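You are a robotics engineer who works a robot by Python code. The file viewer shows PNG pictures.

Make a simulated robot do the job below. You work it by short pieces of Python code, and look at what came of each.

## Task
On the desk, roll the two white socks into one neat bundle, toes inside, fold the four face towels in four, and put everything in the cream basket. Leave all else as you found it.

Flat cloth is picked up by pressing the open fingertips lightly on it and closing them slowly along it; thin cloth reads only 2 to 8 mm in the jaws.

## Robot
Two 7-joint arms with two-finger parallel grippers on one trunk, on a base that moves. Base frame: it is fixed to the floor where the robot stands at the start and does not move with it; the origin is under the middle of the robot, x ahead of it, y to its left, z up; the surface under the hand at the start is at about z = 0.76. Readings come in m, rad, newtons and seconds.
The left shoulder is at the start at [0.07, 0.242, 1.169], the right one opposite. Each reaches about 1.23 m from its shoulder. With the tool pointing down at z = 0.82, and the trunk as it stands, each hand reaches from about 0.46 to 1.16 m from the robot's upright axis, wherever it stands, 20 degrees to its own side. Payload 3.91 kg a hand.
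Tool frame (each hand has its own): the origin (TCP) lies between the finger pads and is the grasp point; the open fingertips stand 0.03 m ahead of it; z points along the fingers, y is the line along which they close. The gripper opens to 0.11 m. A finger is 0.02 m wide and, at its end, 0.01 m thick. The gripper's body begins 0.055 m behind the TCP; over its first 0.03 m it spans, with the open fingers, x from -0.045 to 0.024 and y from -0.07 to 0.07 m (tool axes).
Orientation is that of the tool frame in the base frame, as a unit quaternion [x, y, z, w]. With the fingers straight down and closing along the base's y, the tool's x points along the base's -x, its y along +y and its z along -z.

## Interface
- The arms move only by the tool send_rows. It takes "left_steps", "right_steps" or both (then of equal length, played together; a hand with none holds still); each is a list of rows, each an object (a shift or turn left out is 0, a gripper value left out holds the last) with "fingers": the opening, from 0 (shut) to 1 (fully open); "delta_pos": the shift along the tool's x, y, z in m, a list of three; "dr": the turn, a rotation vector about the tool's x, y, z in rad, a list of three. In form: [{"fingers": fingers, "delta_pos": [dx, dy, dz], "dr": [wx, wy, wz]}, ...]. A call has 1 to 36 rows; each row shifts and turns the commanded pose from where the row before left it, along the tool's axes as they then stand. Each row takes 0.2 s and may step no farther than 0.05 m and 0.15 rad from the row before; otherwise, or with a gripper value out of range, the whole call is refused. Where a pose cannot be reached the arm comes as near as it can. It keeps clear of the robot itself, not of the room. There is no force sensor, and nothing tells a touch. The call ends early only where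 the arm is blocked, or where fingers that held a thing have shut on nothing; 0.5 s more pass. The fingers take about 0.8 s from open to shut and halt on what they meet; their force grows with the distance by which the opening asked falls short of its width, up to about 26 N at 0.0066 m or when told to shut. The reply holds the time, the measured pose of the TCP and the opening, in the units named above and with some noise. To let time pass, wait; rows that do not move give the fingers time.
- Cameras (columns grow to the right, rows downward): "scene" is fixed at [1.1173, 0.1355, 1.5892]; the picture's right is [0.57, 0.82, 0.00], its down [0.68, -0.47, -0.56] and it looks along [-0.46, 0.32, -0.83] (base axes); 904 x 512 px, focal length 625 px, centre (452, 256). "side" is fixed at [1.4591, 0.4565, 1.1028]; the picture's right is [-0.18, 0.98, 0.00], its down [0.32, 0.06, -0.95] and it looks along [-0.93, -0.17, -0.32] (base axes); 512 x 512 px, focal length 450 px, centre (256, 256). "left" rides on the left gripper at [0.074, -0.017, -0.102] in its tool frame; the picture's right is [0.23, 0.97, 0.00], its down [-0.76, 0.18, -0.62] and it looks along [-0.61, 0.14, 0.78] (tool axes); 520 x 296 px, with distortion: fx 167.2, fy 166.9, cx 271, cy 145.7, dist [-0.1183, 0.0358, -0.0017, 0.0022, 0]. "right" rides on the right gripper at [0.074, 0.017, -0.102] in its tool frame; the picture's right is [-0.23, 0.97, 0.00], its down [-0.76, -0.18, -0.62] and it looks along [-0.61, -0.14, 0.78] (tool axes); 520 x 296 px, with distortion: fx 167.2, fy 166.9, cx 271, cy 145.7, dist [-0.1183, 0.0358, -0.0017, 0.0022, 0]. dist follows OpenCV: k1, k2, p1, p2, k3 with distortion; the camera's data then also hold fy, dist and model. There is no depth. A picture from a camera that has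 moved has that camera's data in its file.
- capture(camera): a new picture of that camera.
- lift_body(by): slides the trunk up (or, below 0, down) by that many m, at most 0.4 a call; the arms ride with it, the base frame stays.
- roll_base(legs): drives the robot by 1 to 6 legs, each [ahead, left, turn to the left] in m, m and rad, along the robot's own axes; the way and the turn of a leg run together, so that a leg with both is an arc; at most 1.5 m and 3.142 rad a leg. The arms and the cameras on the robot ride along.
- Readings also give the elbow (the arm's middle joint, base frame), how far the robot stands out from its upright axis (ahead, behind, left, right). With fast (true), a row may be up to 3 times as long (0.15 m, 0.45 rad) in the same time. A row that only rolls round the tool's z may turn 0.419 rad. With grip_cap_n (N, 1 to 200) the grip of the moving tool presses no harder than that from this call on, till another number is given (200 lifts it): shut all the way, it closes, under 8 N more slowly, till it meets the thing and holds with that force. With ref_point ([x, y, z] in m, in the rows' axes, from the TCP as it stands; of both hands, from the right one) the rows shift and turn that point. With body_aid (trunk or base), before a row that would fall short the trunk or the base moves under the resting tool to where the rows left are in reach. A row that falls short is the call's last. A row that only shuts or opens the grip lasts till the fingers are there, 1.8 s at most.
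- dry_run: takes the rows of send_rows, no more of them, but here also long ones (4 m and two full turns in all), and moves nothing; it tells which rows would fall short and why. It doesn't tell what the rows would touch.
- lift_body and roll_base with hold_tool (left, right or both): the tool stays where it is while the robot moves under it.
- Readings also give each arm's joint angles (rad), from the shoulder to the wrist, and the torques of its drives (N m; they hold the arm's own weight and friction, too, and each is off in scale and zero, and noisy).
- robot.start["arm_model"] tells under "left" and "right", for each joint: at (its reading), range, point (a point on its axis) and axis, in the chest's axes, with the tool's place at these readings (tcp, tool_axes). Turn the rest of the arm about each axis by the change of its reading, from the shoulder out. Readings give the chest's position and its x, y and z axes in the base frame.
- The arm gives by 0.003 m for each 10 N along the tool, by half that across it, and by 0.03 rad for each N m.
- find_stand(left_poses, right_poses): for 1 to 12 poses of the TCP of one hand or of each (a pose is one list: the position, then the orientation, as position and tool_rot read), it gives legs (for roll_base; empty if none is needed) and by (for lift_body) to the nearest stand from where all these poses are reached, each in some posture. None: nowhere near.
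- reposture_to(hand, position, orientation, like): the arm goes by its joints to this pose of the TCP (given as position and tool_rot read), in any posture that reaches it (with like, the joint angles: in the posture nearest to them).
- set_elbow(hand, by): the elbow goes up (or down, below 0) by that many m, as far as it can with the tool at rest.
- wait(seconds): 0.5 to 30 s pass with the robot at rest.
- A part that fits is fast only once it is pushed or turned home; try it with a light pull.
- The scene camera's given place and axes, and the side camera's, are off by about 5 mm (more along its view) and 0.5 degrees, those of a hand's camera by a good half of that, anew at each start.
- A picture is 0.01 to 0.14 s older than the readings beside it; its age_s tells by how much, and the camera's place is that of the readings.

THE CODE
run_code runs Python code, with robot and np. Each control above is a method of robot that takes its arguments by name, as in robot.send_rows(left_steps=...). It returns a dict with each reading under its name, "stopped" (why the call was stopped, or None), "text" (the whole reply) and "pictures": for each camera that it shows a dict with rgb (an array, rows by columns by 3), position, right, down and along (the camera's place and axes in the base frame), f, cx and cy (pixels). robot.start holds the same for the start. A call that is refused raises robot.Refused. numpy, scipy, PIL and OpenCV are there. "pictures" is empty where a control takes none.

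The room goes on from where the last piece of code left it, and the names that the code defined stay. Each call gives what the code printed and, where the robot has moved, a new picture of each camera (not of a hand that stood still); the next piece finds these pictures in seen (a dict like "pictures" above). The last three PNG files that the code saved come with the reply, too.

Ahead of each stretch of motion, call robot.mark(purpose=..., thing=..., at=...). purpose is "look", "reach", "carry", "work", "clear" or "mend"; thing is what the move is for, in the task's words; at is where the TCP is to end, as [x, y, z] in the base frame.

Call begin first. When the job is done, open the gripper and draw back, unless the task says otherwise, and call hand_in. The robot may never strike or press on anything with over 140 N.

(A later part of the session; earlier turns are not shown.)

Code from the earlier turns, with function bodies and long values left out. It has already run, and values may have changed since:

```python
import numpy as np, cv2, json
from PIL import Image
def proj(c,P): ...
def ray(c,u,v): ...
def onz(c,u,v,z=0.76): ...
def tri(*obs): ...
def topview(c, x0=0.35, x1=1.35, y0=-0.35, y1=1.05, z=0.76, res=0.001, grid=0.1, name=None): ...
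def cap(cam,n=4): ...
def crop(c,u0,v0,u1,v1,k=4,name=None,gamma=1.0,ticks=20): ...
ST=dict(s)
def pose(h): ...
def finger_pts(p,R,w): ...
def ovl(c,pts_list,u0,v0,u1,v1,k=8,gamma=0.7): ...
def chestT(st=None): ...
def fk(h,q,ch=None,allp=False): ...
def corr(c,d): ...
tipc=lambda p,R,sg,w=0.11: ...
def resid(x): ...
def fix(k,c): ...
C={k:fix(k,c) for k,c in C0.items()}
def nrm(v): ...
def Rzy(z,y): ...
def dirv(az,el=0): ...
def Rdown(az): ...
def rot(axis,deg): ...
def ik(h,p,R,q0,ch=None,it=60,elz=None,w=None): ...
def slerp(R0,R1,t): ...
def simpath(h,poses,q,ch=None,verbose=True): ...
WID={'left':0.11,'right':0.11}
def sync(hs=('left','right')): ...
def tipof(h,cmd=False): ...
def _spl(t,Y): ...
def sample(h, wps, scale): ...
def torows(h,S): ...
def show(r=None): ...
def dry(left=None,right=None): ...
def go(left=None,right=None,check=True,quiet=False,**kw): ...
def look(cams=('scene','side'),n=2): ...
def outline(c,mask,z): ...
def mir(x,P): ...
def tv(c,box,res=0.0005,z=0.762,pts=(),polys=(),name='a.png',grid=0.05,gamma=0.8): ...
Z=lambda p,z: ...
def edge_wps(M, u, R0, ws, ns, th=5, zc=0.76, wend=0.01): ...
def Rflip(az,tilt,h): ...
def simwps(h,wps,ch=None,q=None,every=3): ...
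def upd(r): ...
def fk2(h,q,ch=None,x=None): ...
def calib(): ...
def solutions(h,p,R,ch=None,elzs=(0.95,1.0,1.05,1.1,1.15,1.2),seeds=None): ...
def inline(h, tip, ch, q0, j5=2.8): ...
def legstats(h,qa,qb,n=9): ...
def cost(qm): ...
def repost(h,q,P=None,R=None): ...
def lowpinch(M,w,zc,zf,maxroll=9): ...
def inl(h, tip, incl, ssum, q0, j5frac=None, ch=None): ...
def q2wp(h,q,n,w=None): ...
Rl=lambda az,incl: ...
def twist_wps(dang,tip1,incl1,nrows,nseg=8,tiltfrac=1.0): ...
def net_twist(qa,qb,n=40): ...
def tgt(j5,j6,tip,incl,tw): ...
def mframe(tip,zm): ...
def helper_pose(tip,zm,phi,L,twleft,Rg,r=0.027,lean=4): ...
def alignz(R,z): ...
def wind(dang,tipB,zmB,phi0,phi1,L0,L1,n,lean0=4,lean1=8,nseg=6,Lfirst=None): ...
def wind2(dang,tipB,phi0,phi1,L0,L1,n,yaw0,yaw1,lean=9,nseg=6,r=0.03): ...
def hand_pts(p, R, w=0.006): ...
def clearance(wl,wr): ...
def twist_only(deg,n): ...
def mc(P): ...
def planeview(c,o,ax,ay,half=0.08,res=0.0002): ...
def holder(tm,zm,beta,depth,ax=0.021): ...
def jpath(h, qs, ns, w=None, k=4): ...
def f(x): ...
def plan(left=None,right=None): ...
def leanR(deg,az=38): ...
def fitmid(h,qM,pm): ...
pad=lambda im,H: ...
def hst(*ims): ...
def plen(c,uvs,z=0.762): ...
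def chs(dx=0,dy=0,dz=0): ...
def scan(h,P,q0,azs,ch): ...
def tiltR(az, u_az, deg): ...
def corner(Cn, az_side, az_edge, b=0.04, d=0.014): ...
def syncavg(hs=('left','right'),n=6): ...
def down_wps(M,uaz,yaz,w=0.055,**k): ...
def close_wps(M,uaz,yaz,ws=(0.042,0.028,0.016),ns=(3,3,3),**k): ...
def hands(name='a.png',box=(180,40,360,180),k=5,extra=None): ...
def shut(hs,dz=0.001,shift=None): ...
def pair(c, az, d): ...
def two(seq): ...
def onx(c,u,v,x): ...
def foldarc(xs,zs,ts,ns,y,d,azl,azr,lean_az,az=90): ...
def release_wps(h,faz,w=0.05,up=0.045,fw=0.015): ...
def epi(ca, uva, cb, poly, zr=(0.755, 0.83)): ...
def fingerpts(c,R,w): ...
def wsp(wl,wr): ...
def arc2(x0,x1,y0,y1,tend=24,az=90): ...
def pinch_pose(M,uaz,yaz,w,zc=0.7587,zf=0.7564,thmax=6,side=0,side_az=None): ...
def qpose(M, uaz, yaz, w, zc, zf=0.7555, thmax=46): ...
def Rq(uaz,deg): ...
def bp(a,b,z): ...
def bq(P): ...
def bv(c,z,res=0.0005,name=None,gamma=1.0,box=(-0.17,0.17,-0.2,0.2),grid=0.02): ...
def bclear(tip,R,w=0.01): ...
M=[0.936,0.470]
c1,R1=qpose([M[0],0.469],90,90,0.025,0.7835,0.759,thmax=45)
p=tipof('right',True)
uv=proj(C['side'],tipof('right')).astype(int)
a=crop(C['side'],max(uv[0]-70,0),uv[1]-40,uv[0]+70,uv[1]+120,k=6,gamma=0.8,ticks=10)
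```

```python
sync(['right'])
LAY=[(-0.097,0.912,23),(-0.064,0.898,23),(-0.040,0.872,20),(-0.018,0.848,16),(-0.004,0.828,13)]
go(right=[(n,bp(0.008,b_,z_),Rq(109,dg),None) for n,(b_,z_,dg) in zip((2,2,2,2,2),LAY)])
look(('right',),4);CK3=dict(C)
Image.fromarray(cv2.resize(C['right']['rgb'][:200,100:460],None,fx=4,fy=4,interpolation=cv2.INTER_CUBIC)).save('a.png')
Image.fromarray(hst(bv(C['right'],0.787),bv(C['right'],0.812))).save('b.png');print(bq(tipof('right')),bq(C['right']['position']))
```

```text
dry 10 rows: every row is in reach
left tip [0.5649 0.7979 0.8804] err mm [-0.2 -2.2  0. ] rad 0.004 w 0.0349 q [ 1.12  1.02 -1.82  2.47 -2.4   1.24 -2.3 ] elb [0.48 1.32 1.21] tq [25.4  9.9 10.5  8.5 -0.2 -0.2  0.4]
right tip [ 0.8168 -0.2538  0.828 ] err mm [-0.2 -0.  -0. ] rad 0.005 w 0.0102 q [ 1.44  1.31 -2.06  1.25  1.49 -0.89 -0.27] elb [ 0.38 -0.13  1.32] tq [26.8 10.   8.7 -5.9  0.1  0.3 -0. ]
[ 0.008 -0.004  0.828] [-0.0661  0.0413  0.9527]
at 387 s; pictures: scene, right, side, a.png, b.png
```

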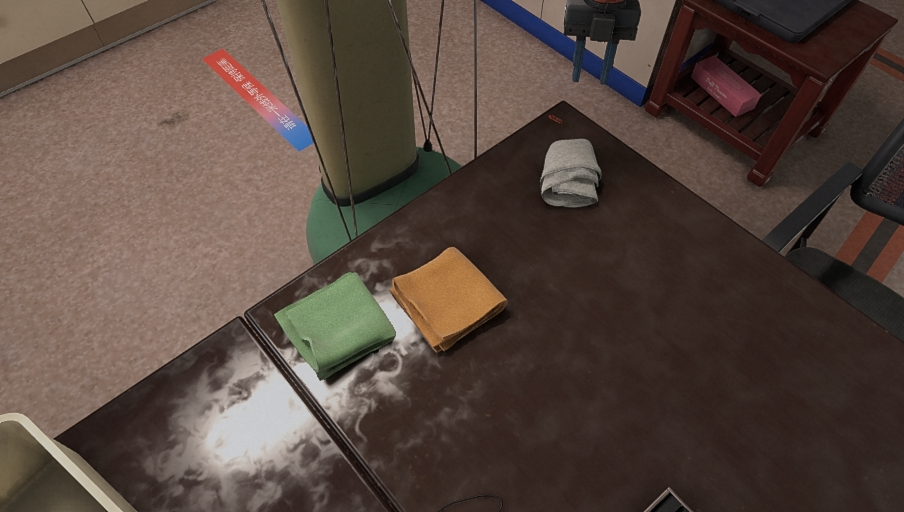

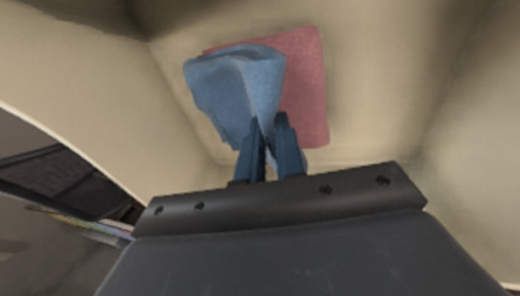

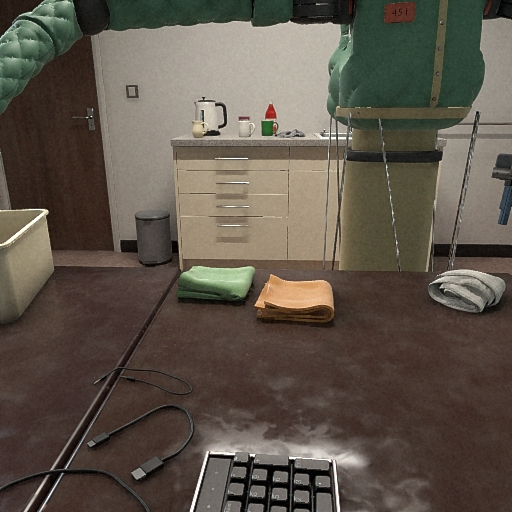

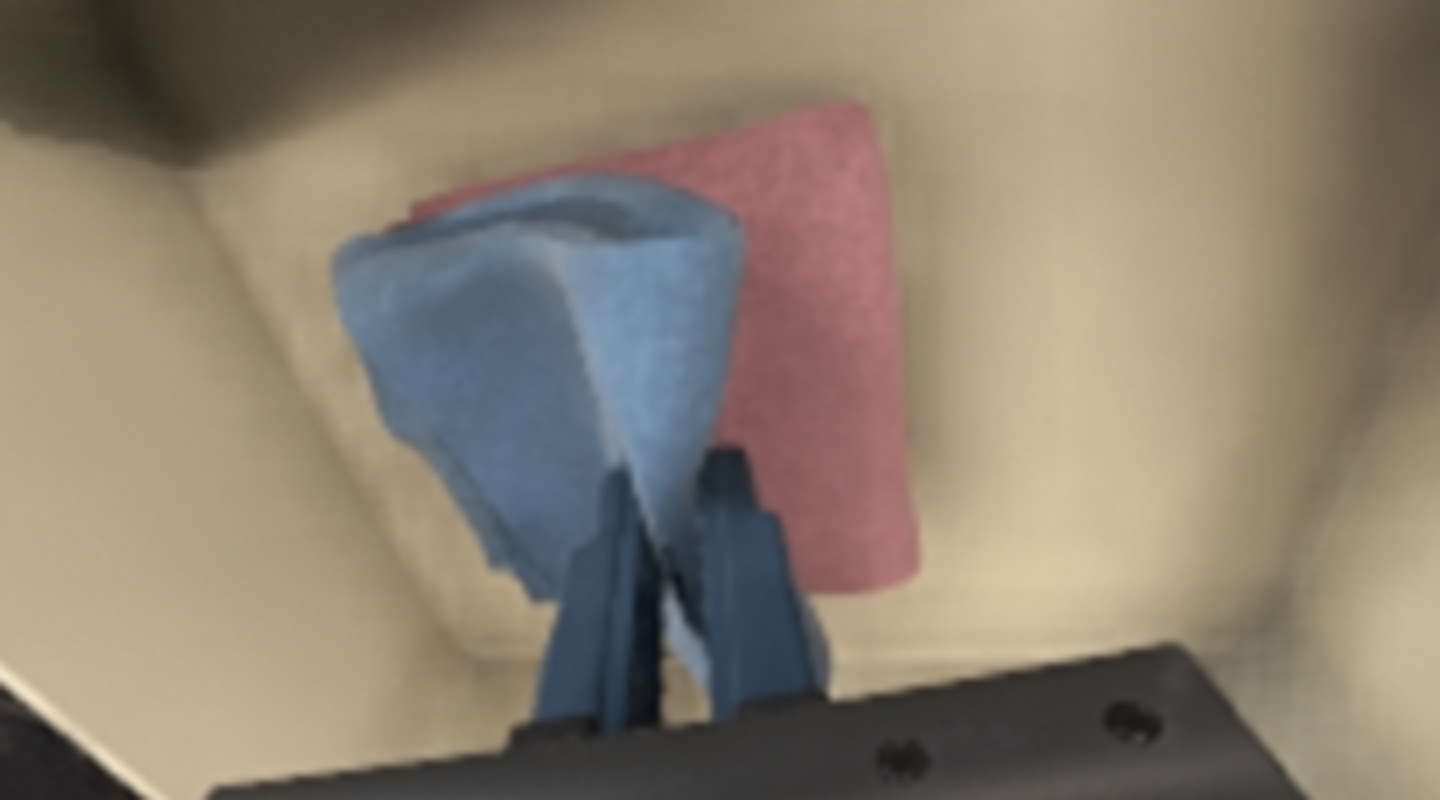

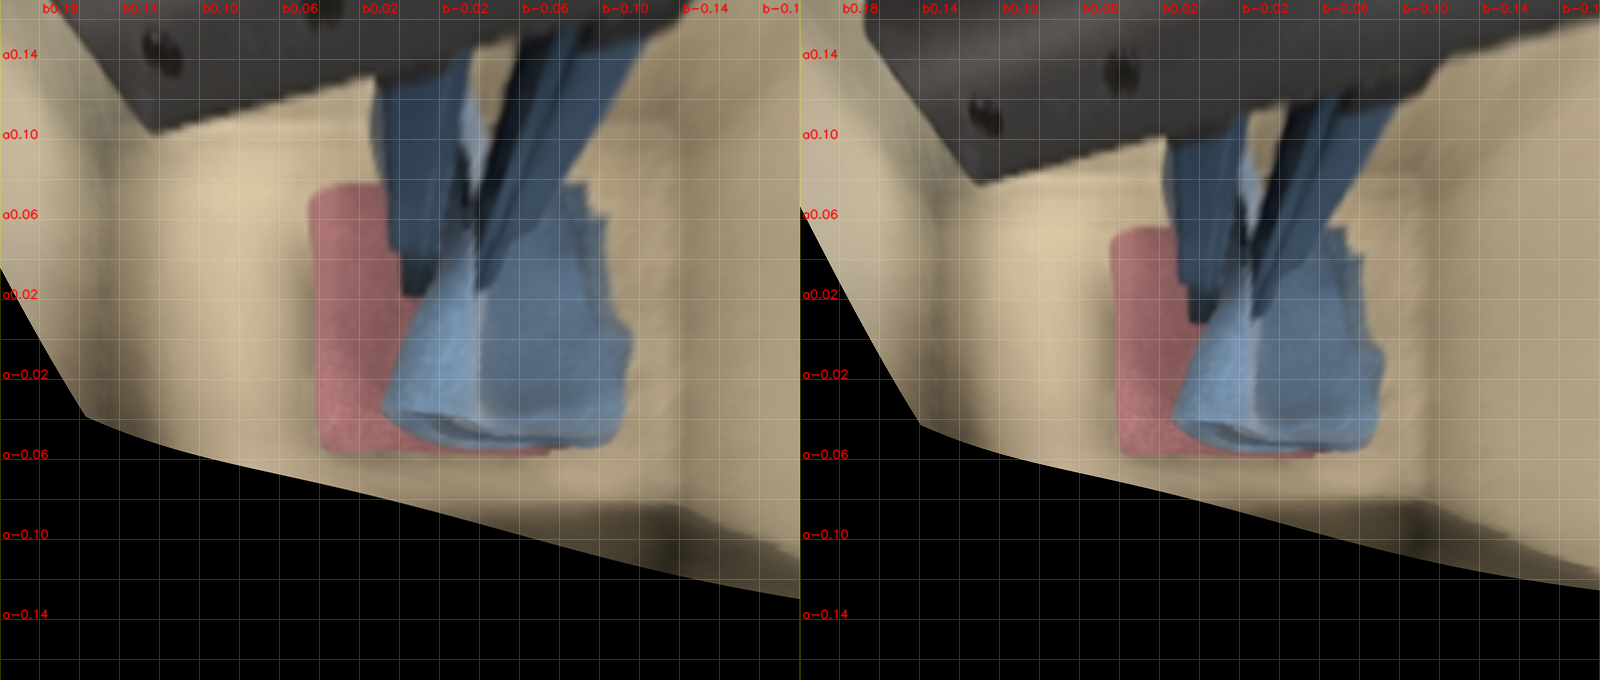

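```python
go(right=[(2,bp(0.008,0.004,0.816),Rq(109,13),None)],check=False)
robot.mark(purpose='clear',thing='blue face towel',at=list(map(float,bp(0.01,0.04,1.0))))
WID['right']=0.012
wp=[(3,bp(0.008,0.014,0.824),Rq(109,13),0.066),(2,bp(0.008,0.025,0.86),Rq(109,14),0.068),(3,bp(0.01,0.03,0.96),Rq(107,16),0.068)]
print([bclear(w_[1],w_[2],w_[3]) for w_ in wp])
go(right=wp)
look(('right',),4);CK4=dict(C)
Image.fromarray(cv2.resize(C['right']['rgb'][:200,100:460],None,fx=4,fy=4,interpolation=cv2.INTER_CUBIC)).save('a.png')
Image.fromarray(hst(bv(C['right'],0.787),bv(C['right'],0.812))).save('b.png');print(bq(tipof('right')),bq(C['right']['position']))
```

```text
left tip [0.5649 0.7978 0.8805] err mm [-0.2 -2.3  0.1] rad 0.004 w 0.0349 q [ 1.12  1.02 -1.82  2.47 -2.4   1.24 -2.3 ] elb [0.48 1.32 1.21] tq [25.3  9.8 10.8  7.8 -0.  -0.3  0.3]
right tip [ 0.8147 -0.2467  0.8162] err mm [ 0.3 -0.5  0.2] rad 0.005 w 0.0102 q [ 1.46  1.3  -2.1   1.25  1.49 -0.87 -0.25] elb [ 0.38 -0.12  1.32] tq [27.6 11.1  8.6 -7.2  0.5  0.2 -0. ]
[np.float64(0.054), np.float64(0.06), np.float64(0.099)]
dry 8 rows: every row is in reach
left tip [0.5654 0.7977 0.8802] err mm [ 0.3 -2.4 -0.2] rad 0.004 w 0.0349 q [ 1.11  1.02 -1.82  2.46 -2.4   1.24 -2.3 ] elb [0.48 1.32 1.21] tq [25.3 11.3 10.8  9.4 -0.2 -0.2  0.4]
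right tip [ 0.8075 -0.221   0.9598] err mm [-0.3  0.1 -0.2] rad 0.007 w 0.0685 q [ 1.64  1.45 -2.    1.5   1.31 -1.15 -0.13] elb [ 0.31 -0.15  1.35] tq [24.7 -0.5 13.  -3.   0.   0.1 -0.1]
[0.0099 0.0301 0.9598] [-0.0621  0.0843  1.0819]
at 391 s; pictures: scene, right, side, a.png, b.png
```

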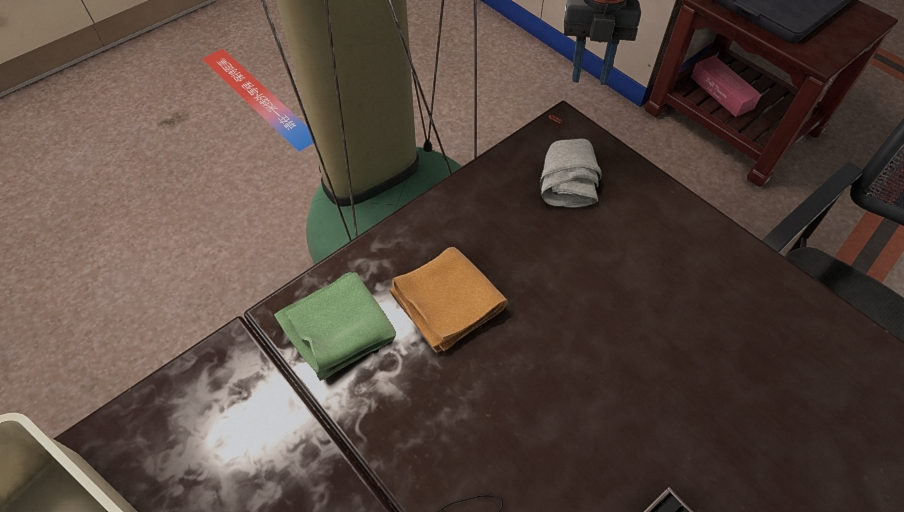

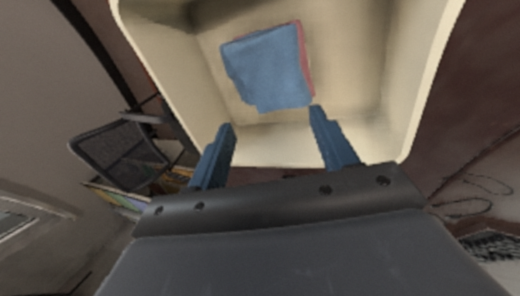

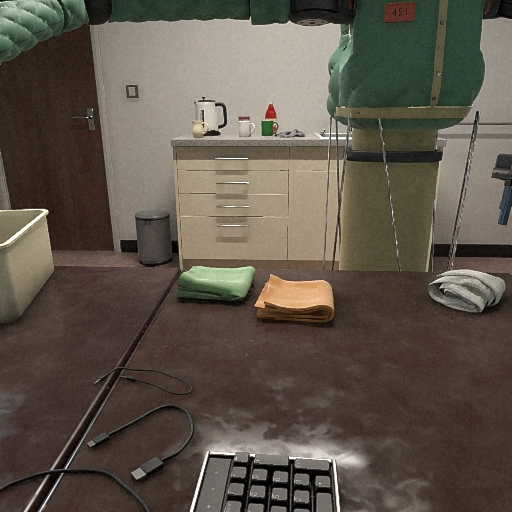

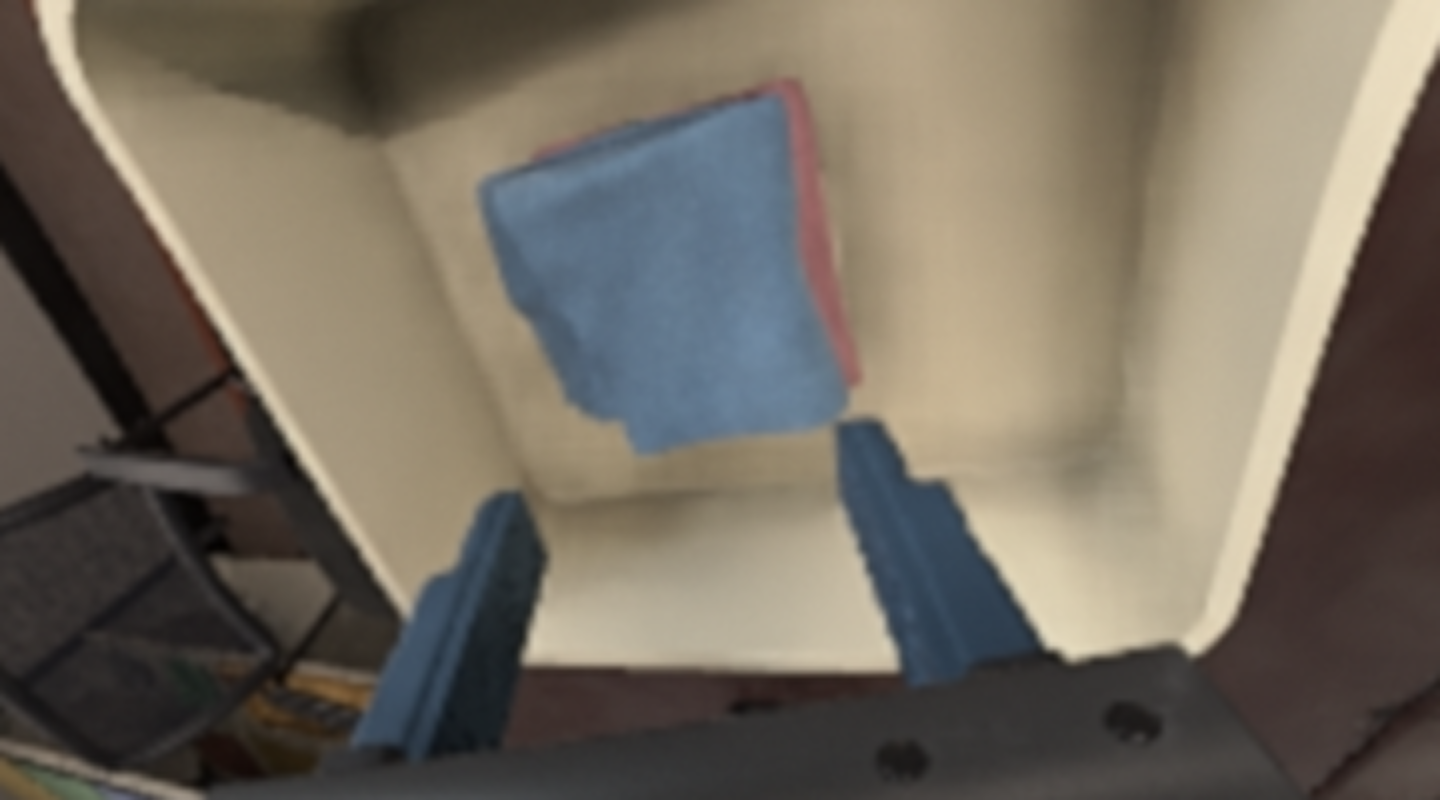

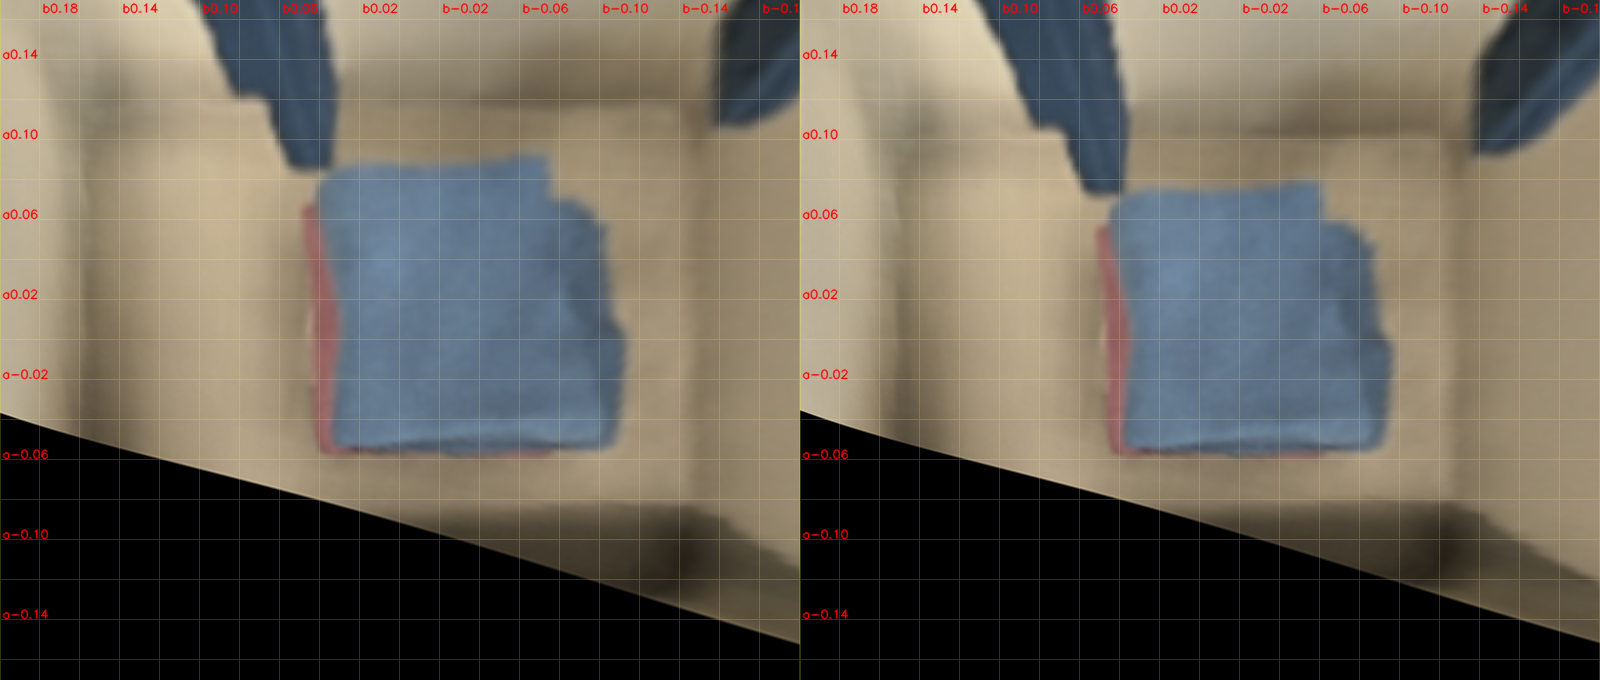

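```python
sync(['right'])
robot.mark(purpose='reach',thing='blue face towel',at=list(map(float,bp(0.042,-0.035,0.845))))
go(right=[(5,bp(0.042,-0.04,0.86),Rq(109,10),0.004),(2,bp(0.042,-0.042,0.832),Rq(109,10),0.004)])
look(('right',),4);CK5=dict(C)
Image.fromarray(cv2.resize(C['right']['rgb'][:200,100:460],None,fx=4,fy=4,interpolation=cv2.INTER_CUBIC)).save('a.png')
Image.fromarray(hst(bv(C['right'],0.787),bv(C['right'],0.812))).save('b.png');print(bq(tipof('right')),bq(C['right']['position']))
```

```text
dry 7 rows: every row is in reach
left tip [0.565  0.7979 0.8802] err mm [ 0.  -2.1 -0.1] rad 0.003 w 0.0349 q [ 1.12  1.02 -1.82  2.47 -2.4   1.24 -2.3 ] elb [0.48 1.32 1.21] tq [25.4 10.5 11.7  9.3 -0.4  0.   0.5]
right tip [ 0.8612 -0.279   0.8318] err mm [-0.2 -0.4 -0.2] rad 0.007 w 0.0134 q [ 1.43  1.2  -2.06  1.03  1.69 -0.92 -0.46] elb [ 0.43 -0.1   1.31] tq [30.6 11.3  7.4 -8.3  0.2  0.1 -0.1]
[ 0.0417 -0.0423  0.8318] [-0.0315 -0.0033  0.9591]
at 393 s; pictures: scene, right, side, a.png, b.png
```

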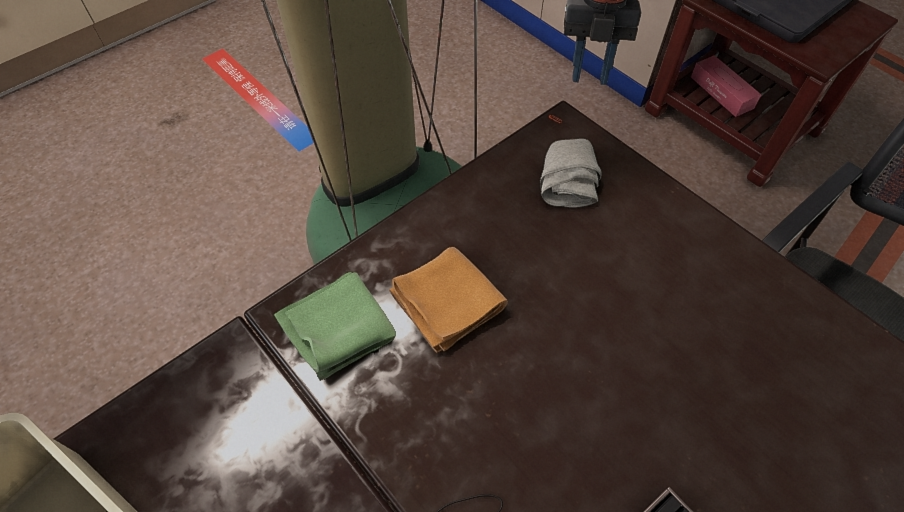

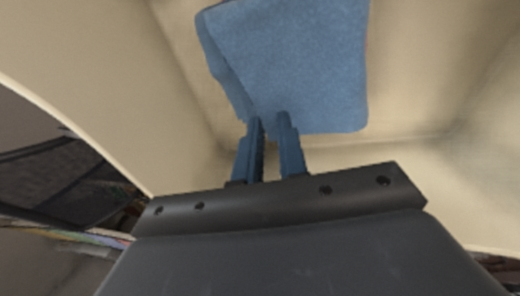

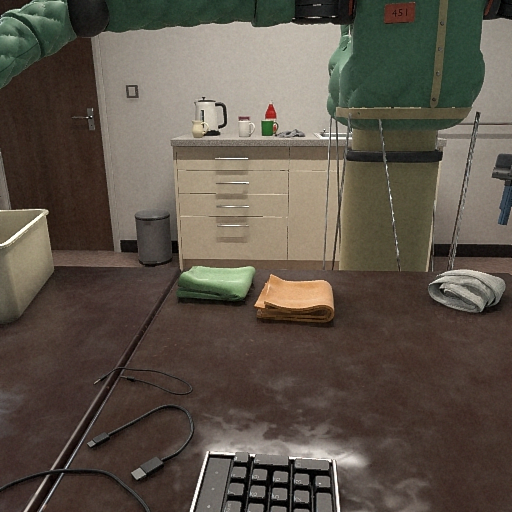

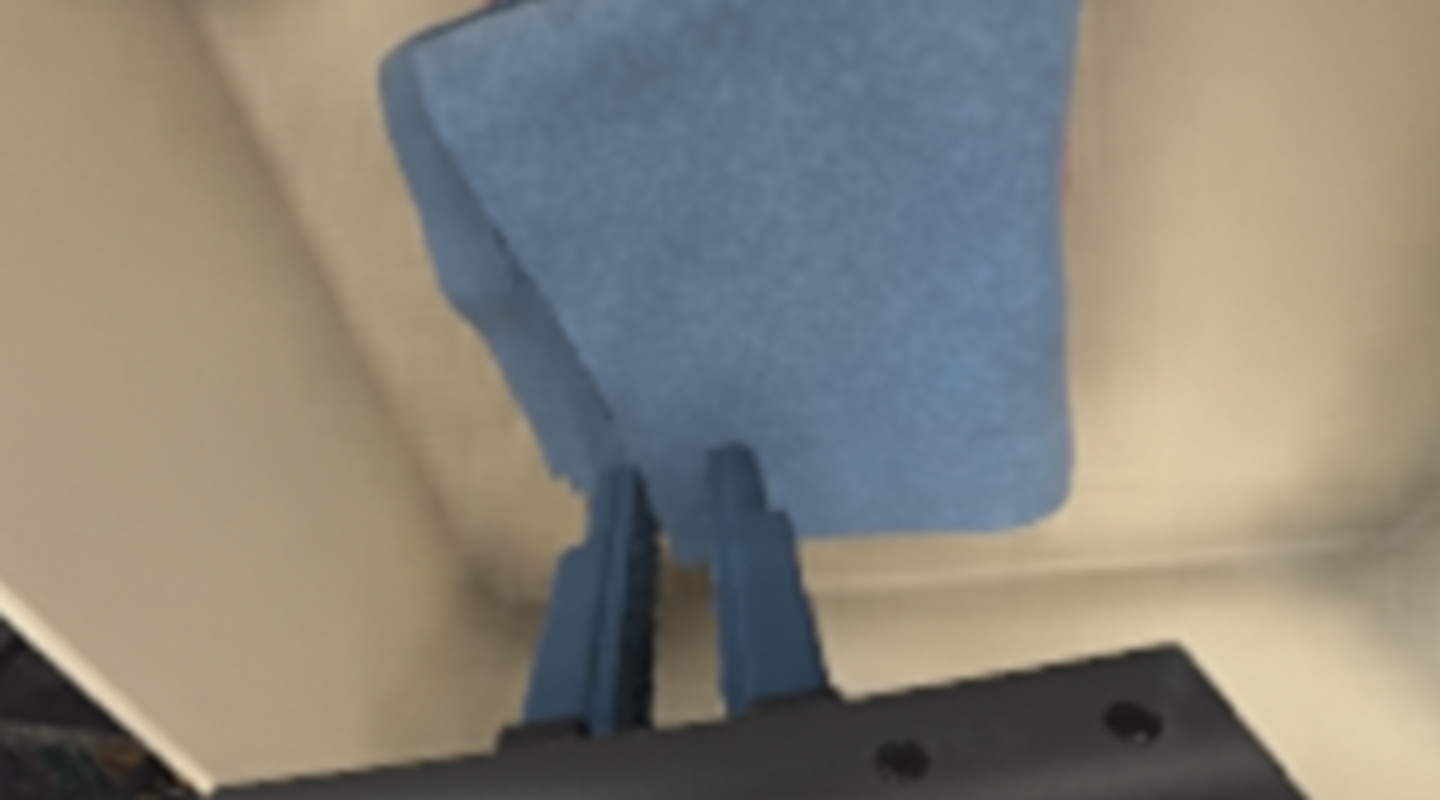

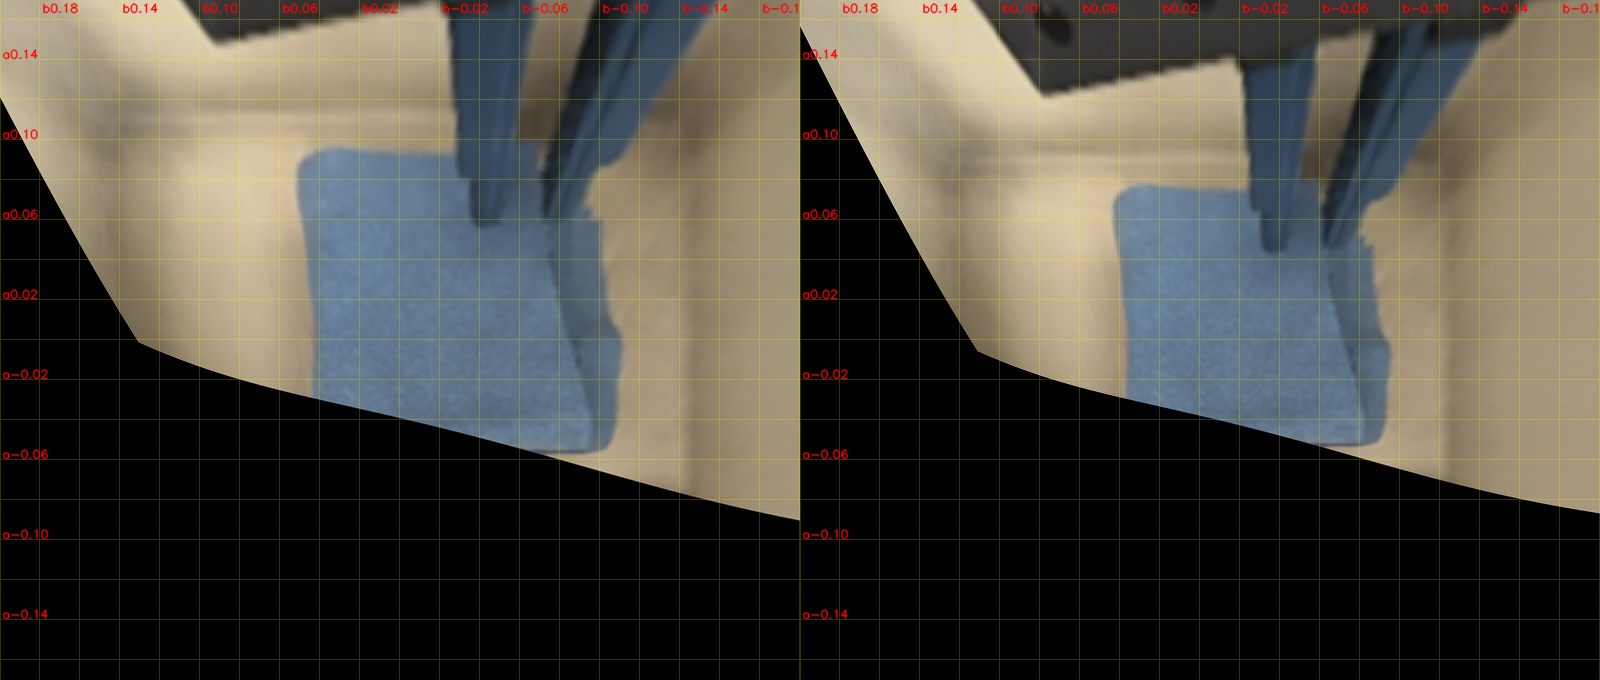

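```python
for a_,b_ in [((640,453),(676,562)),((486,180),(418,42)),((520,310),(450,305)),((568,400),(556,478))]:
    P,r=tri((CK4['right'],100+a_[0]/4-0.4,a_[1]/4-0.4),(CK5['right'],100+b_[0]/4-0.4,b_[1]/4-0.4));print(bq(P),r)
Image.fromarray(hst(crop(CK4['right'],210,20,330,125,k=7,ticks=10),crop(CK5['right'],185,0,310,150,k=6,ticks=10))).save('a.png')
```

```text
[ 0.08   -0.0594  0.8098] [0.0007 0.0007]
[-0.0529 -0.0798  0.8156] [0.003 0.003]
[-0.0037 -0.0871  0.8222] [0.0015 0.0015]
[ 0.042  -0.08    0.8212] [0.0001 0.0001]
at 393 s; pictures: a.png
```

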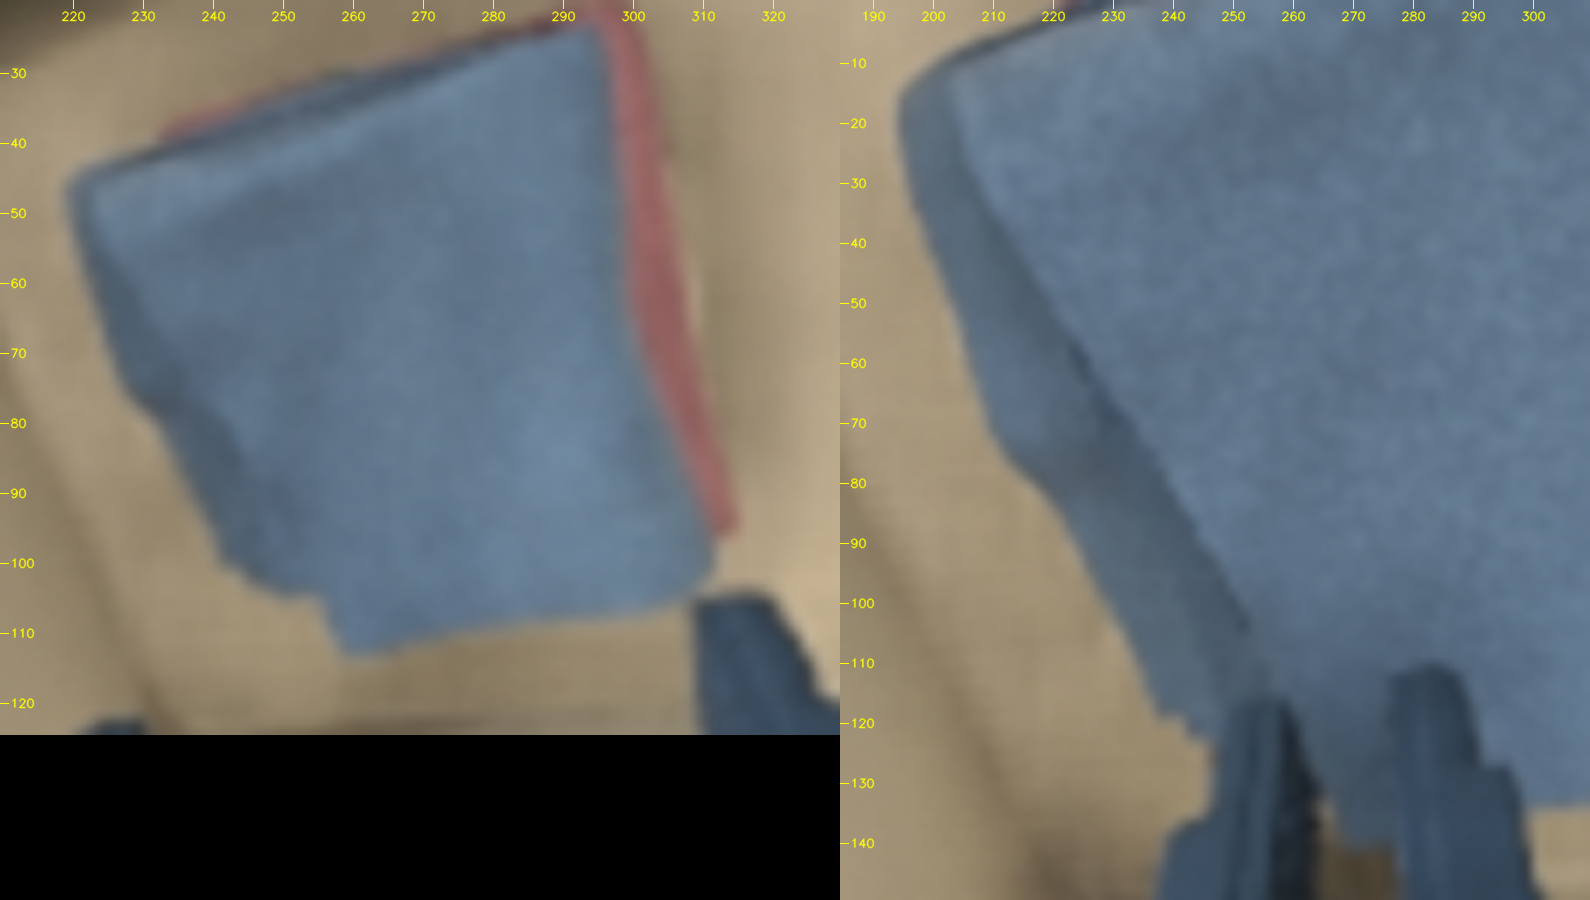

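```python
robot.mark(purpose='work',thing='blue face towel',at=list(map(float,bp(0.04,-0.05,0.84))))
go(right=[(3,bp(0.042,-0.034,0.811),Rq(109,10),0.004)],check=False)
look(('right',),3);CK6=dict(C)
Image.fromarray(hst(bv(CK5['right'],0.805),bv(C['right'],0.805))).save('b.png');print(bq(tipof('right')),bq(C['right']['position']))
```

```text
left tip [0.5649 0.798  0.8804] err mm [-0.2 -2.1  0. ] rad 0.004 w 0.0349 q [ 1.12  1.02 -1.82  2.47 -2.4   1.24 -2.3 ] elb [0.48 1.32 1.21] tq [24.8 10.1 12.1  7.8 -0.2 -0.2  0.3]
right tip [ 0.8585 -0.2713  0.811 ] err mm [-0.3 -0.3 -0. ] rad 0.005 w 0.0081 q [ 1.39  1.19 -2.05  1.03  1.69 -0.9  -0.44] elb [ 0.44 -0.1   1.3 ] tq [32.4 14.9  7.3 -9.   0.1  0.1  0.1]
[ 0.0417 -0.0342  0.811 ] [-0.0316  0.0049  0.9381]
at 395 s; pictures: scene, right, side, b.png
```

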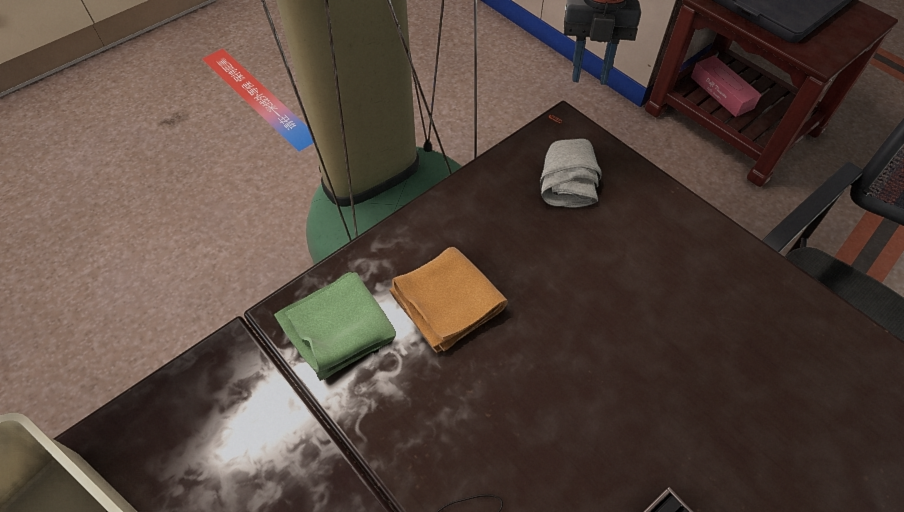

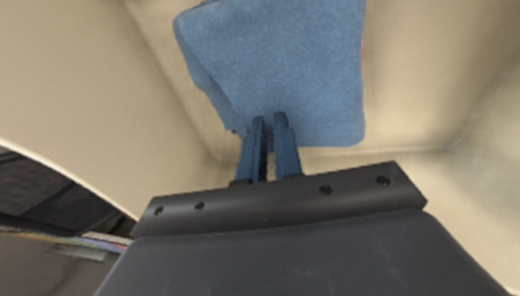

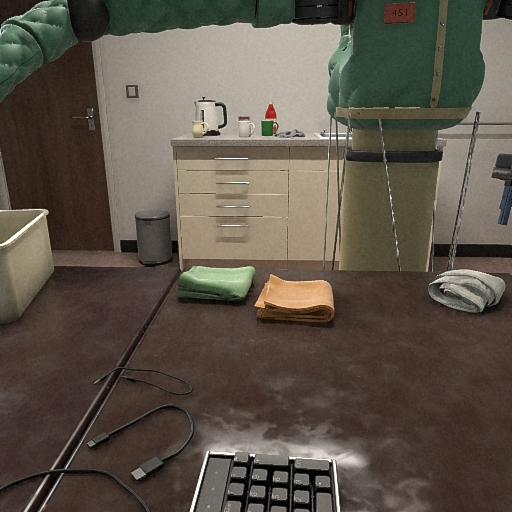

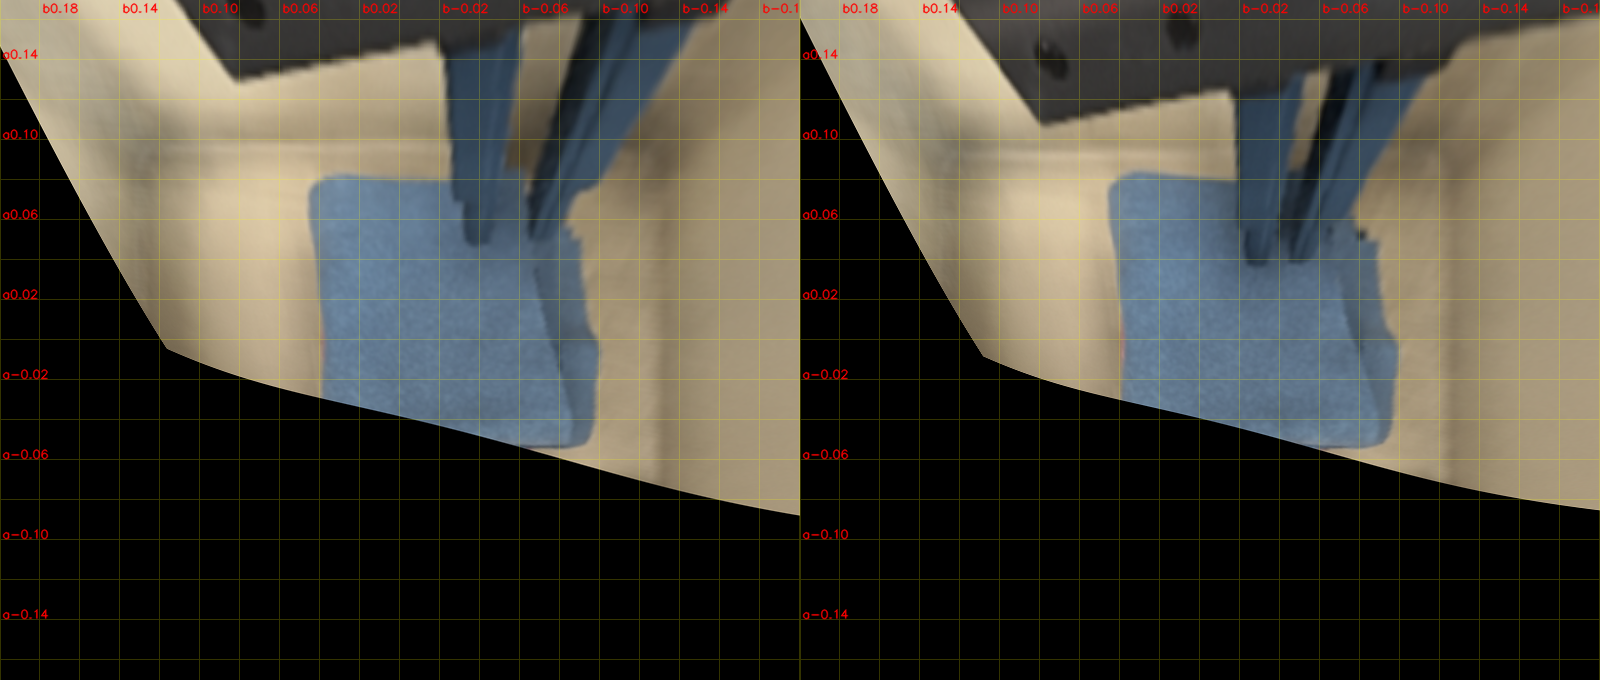

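```python
go(right=[(1,bp(0.042,-0.035,0.807),None,0.008),(4,bp(0.037,-0.056,0.8065),None,0.008)],check=False)
look(('right',),3);CK7=dict(C)
Image.fromarray(hst(bv(CK6['right'],0.805),bv(C['right'],0.805))).save('b.png');print(bq(tipof('right')),bq(C['right']['position']))
Image.fromarray(cv2.resize(C['right']['rgb'][:200,100:460],None,fx=4,fy=4,interpolation=cv2.INTER_CUBIC)).save('a.png')
```

```text
left tip [0.565  0.7979 0.8803] err mm [-0.1 -2.2 -0.1] rad 0.004 w 0.0349 q [ 1.12  1.02 -1.82  2.47 -2.4   1.24 -2.3 ] elb [0.48 1.32 1.21] tq [24.1 10.1 11.4  8.3 -0.4  0.   0.3]
right tip [ 0.8612 -0.2938  0.8065] err mm [-0.  -0.3 -0. ] rad 0.005 w 0.0081 q [ 1.35  1.17 -2.02  0.94  1.74 -0.9  -0.52] elb [ 0.44 -0.1   1.29] tq [33.  17.7  6.  -8.4  0.2  0.4 -0.1]
[ 0.0369 -0.0563  0.8065] [-0.0365 -0.0175  0.9336]
at 396 s; pictures: scene, right, side, b.png, a.png
```

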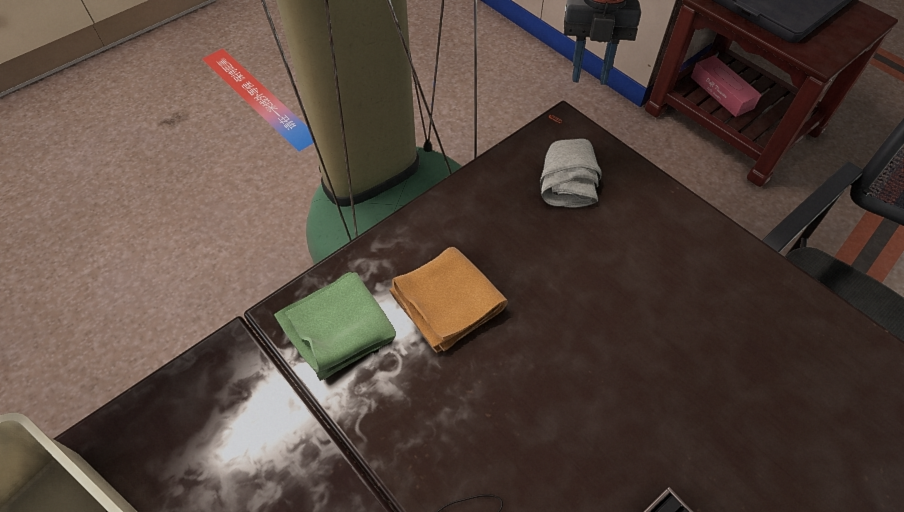

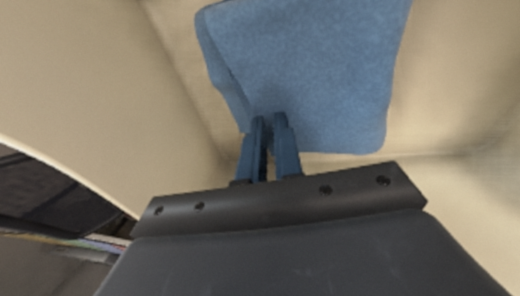

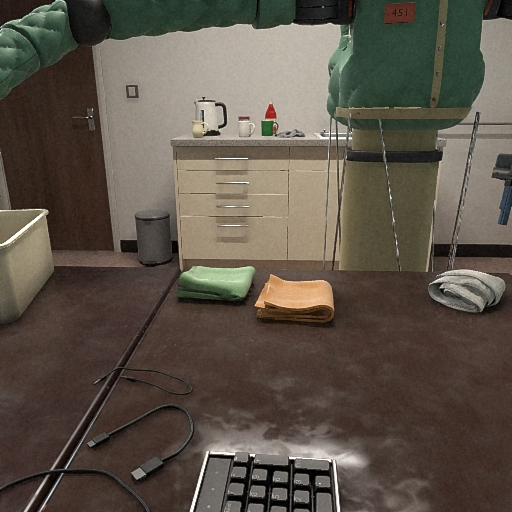

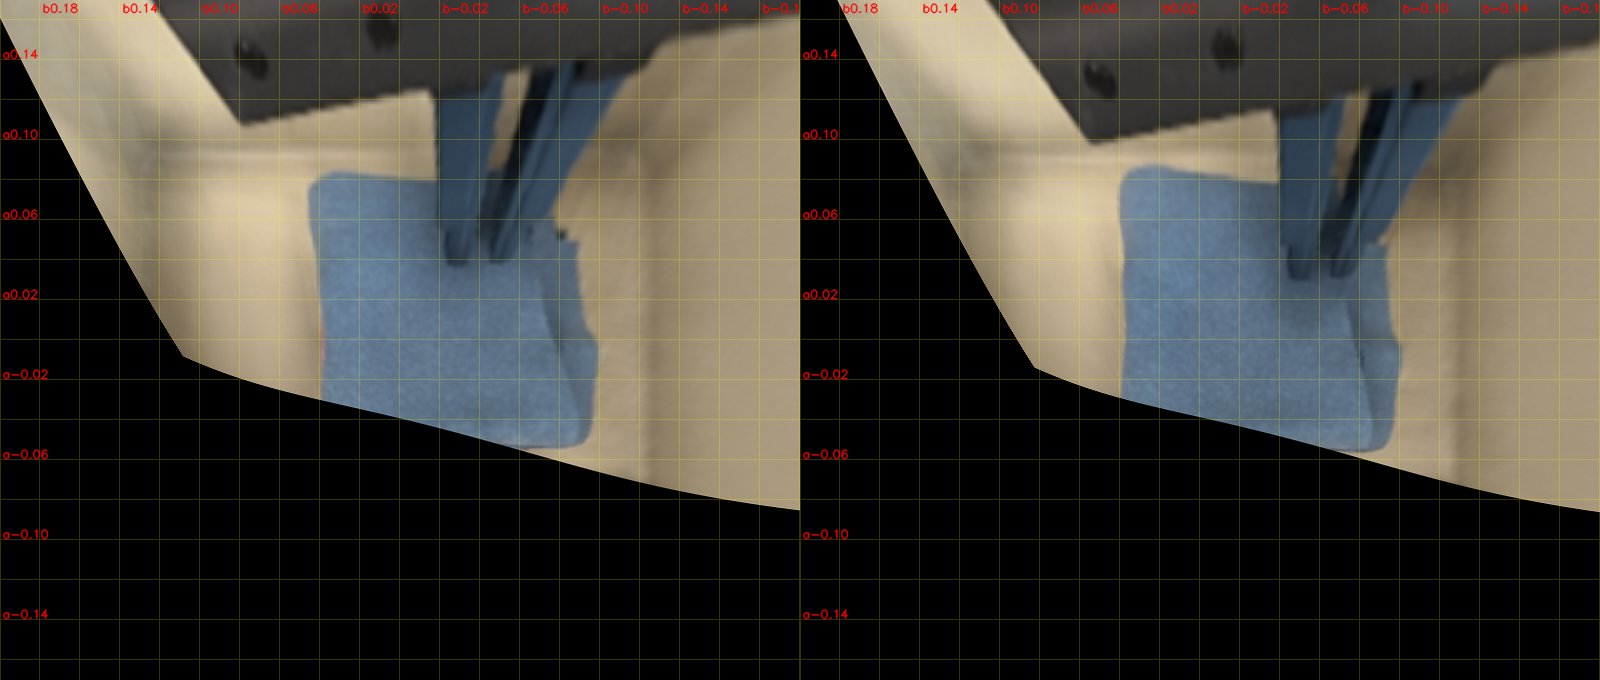

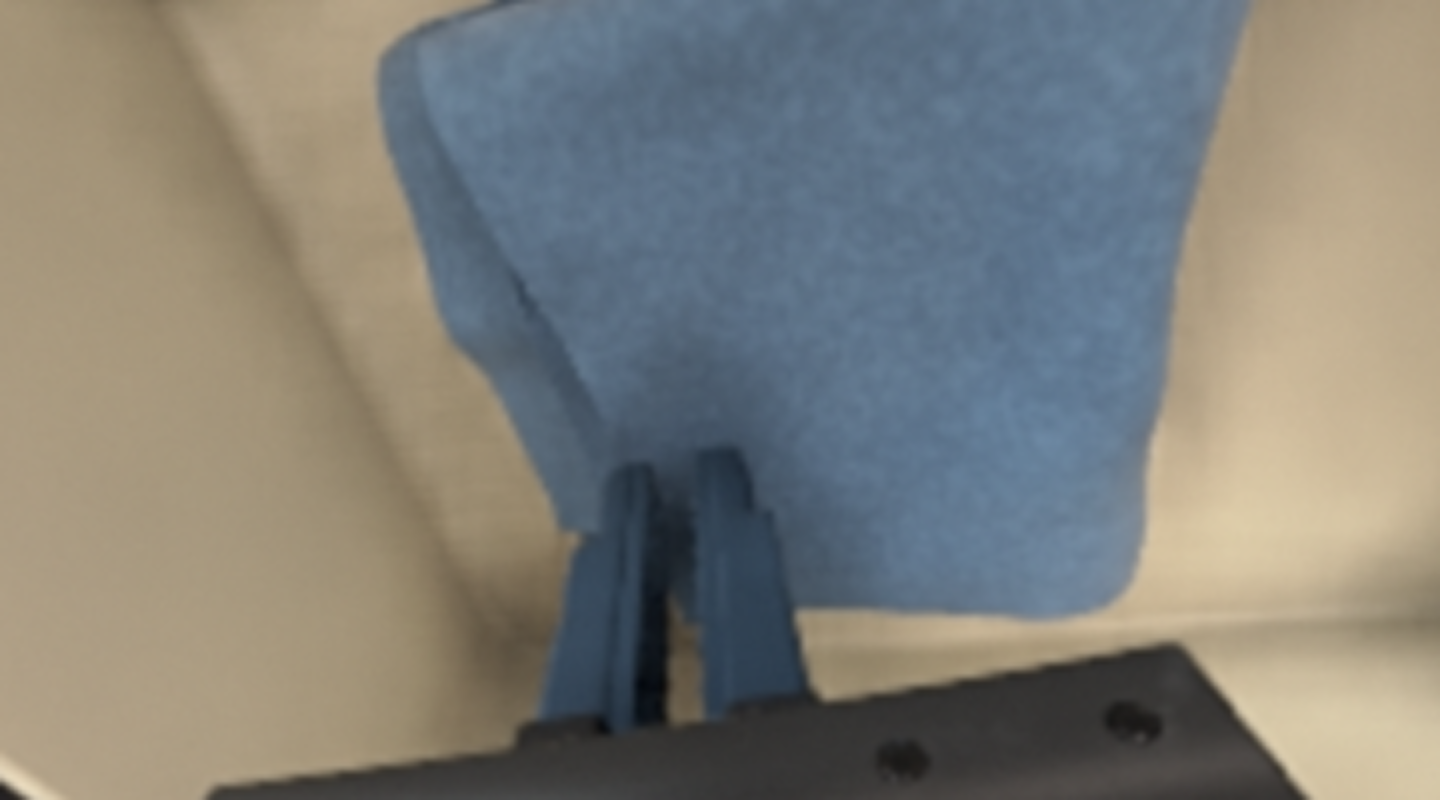

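```python
go(right=[(1,bp(0.037,-0.056,0.803),None,0.008),(3,bp(0.034,-0.072,0.802),None,0.008)],check=False)
look(('right',),3);CK8=dict(C)
Image.fromarray(hst(bv(CK7['right'],0.805),bv(C['right'],0.805))).save('b.png');print(bq(tipof('right')),bq(C['right']['position']))
Image.fromarray(cv2.resize(C['right']['rgb'][:200,100:460],None,fx=4,fy=4,interpolation=cv2.INTER_CUBIC)).save('a.png')
```

```text
left tip [0.565  0.7977 0.8802] err mm [ 0.  -2.3 -0.1] rad 0.003 w 0.0349 q [ 1.12  1.02 -1.82  2.47 -2.4   1.24 -2.3 ] elb [0.48 1.32 1.21] tq [24.8 10.9 11.1  9.2 -0.3 -0.1  0.4]
right tip [ 0.8635 -0.31    0.8017] err mm [-0.1 -0.4 -0.2] rad 0.005 w 0.0083 q [ 1.32  1.15 -2.    0.87  1.78 -0.9  -0.58] elb [ 0.45 -0.09  1.28] tq [33.6 19.5  5.8 -9.6  0.1  0.4  0. ]
[ 0.0338 -0.0723  0.8017] [-0.0397 -0.0335  0.9291]
at 397 s; pictures: scene, right, side, b.png, a.png
```

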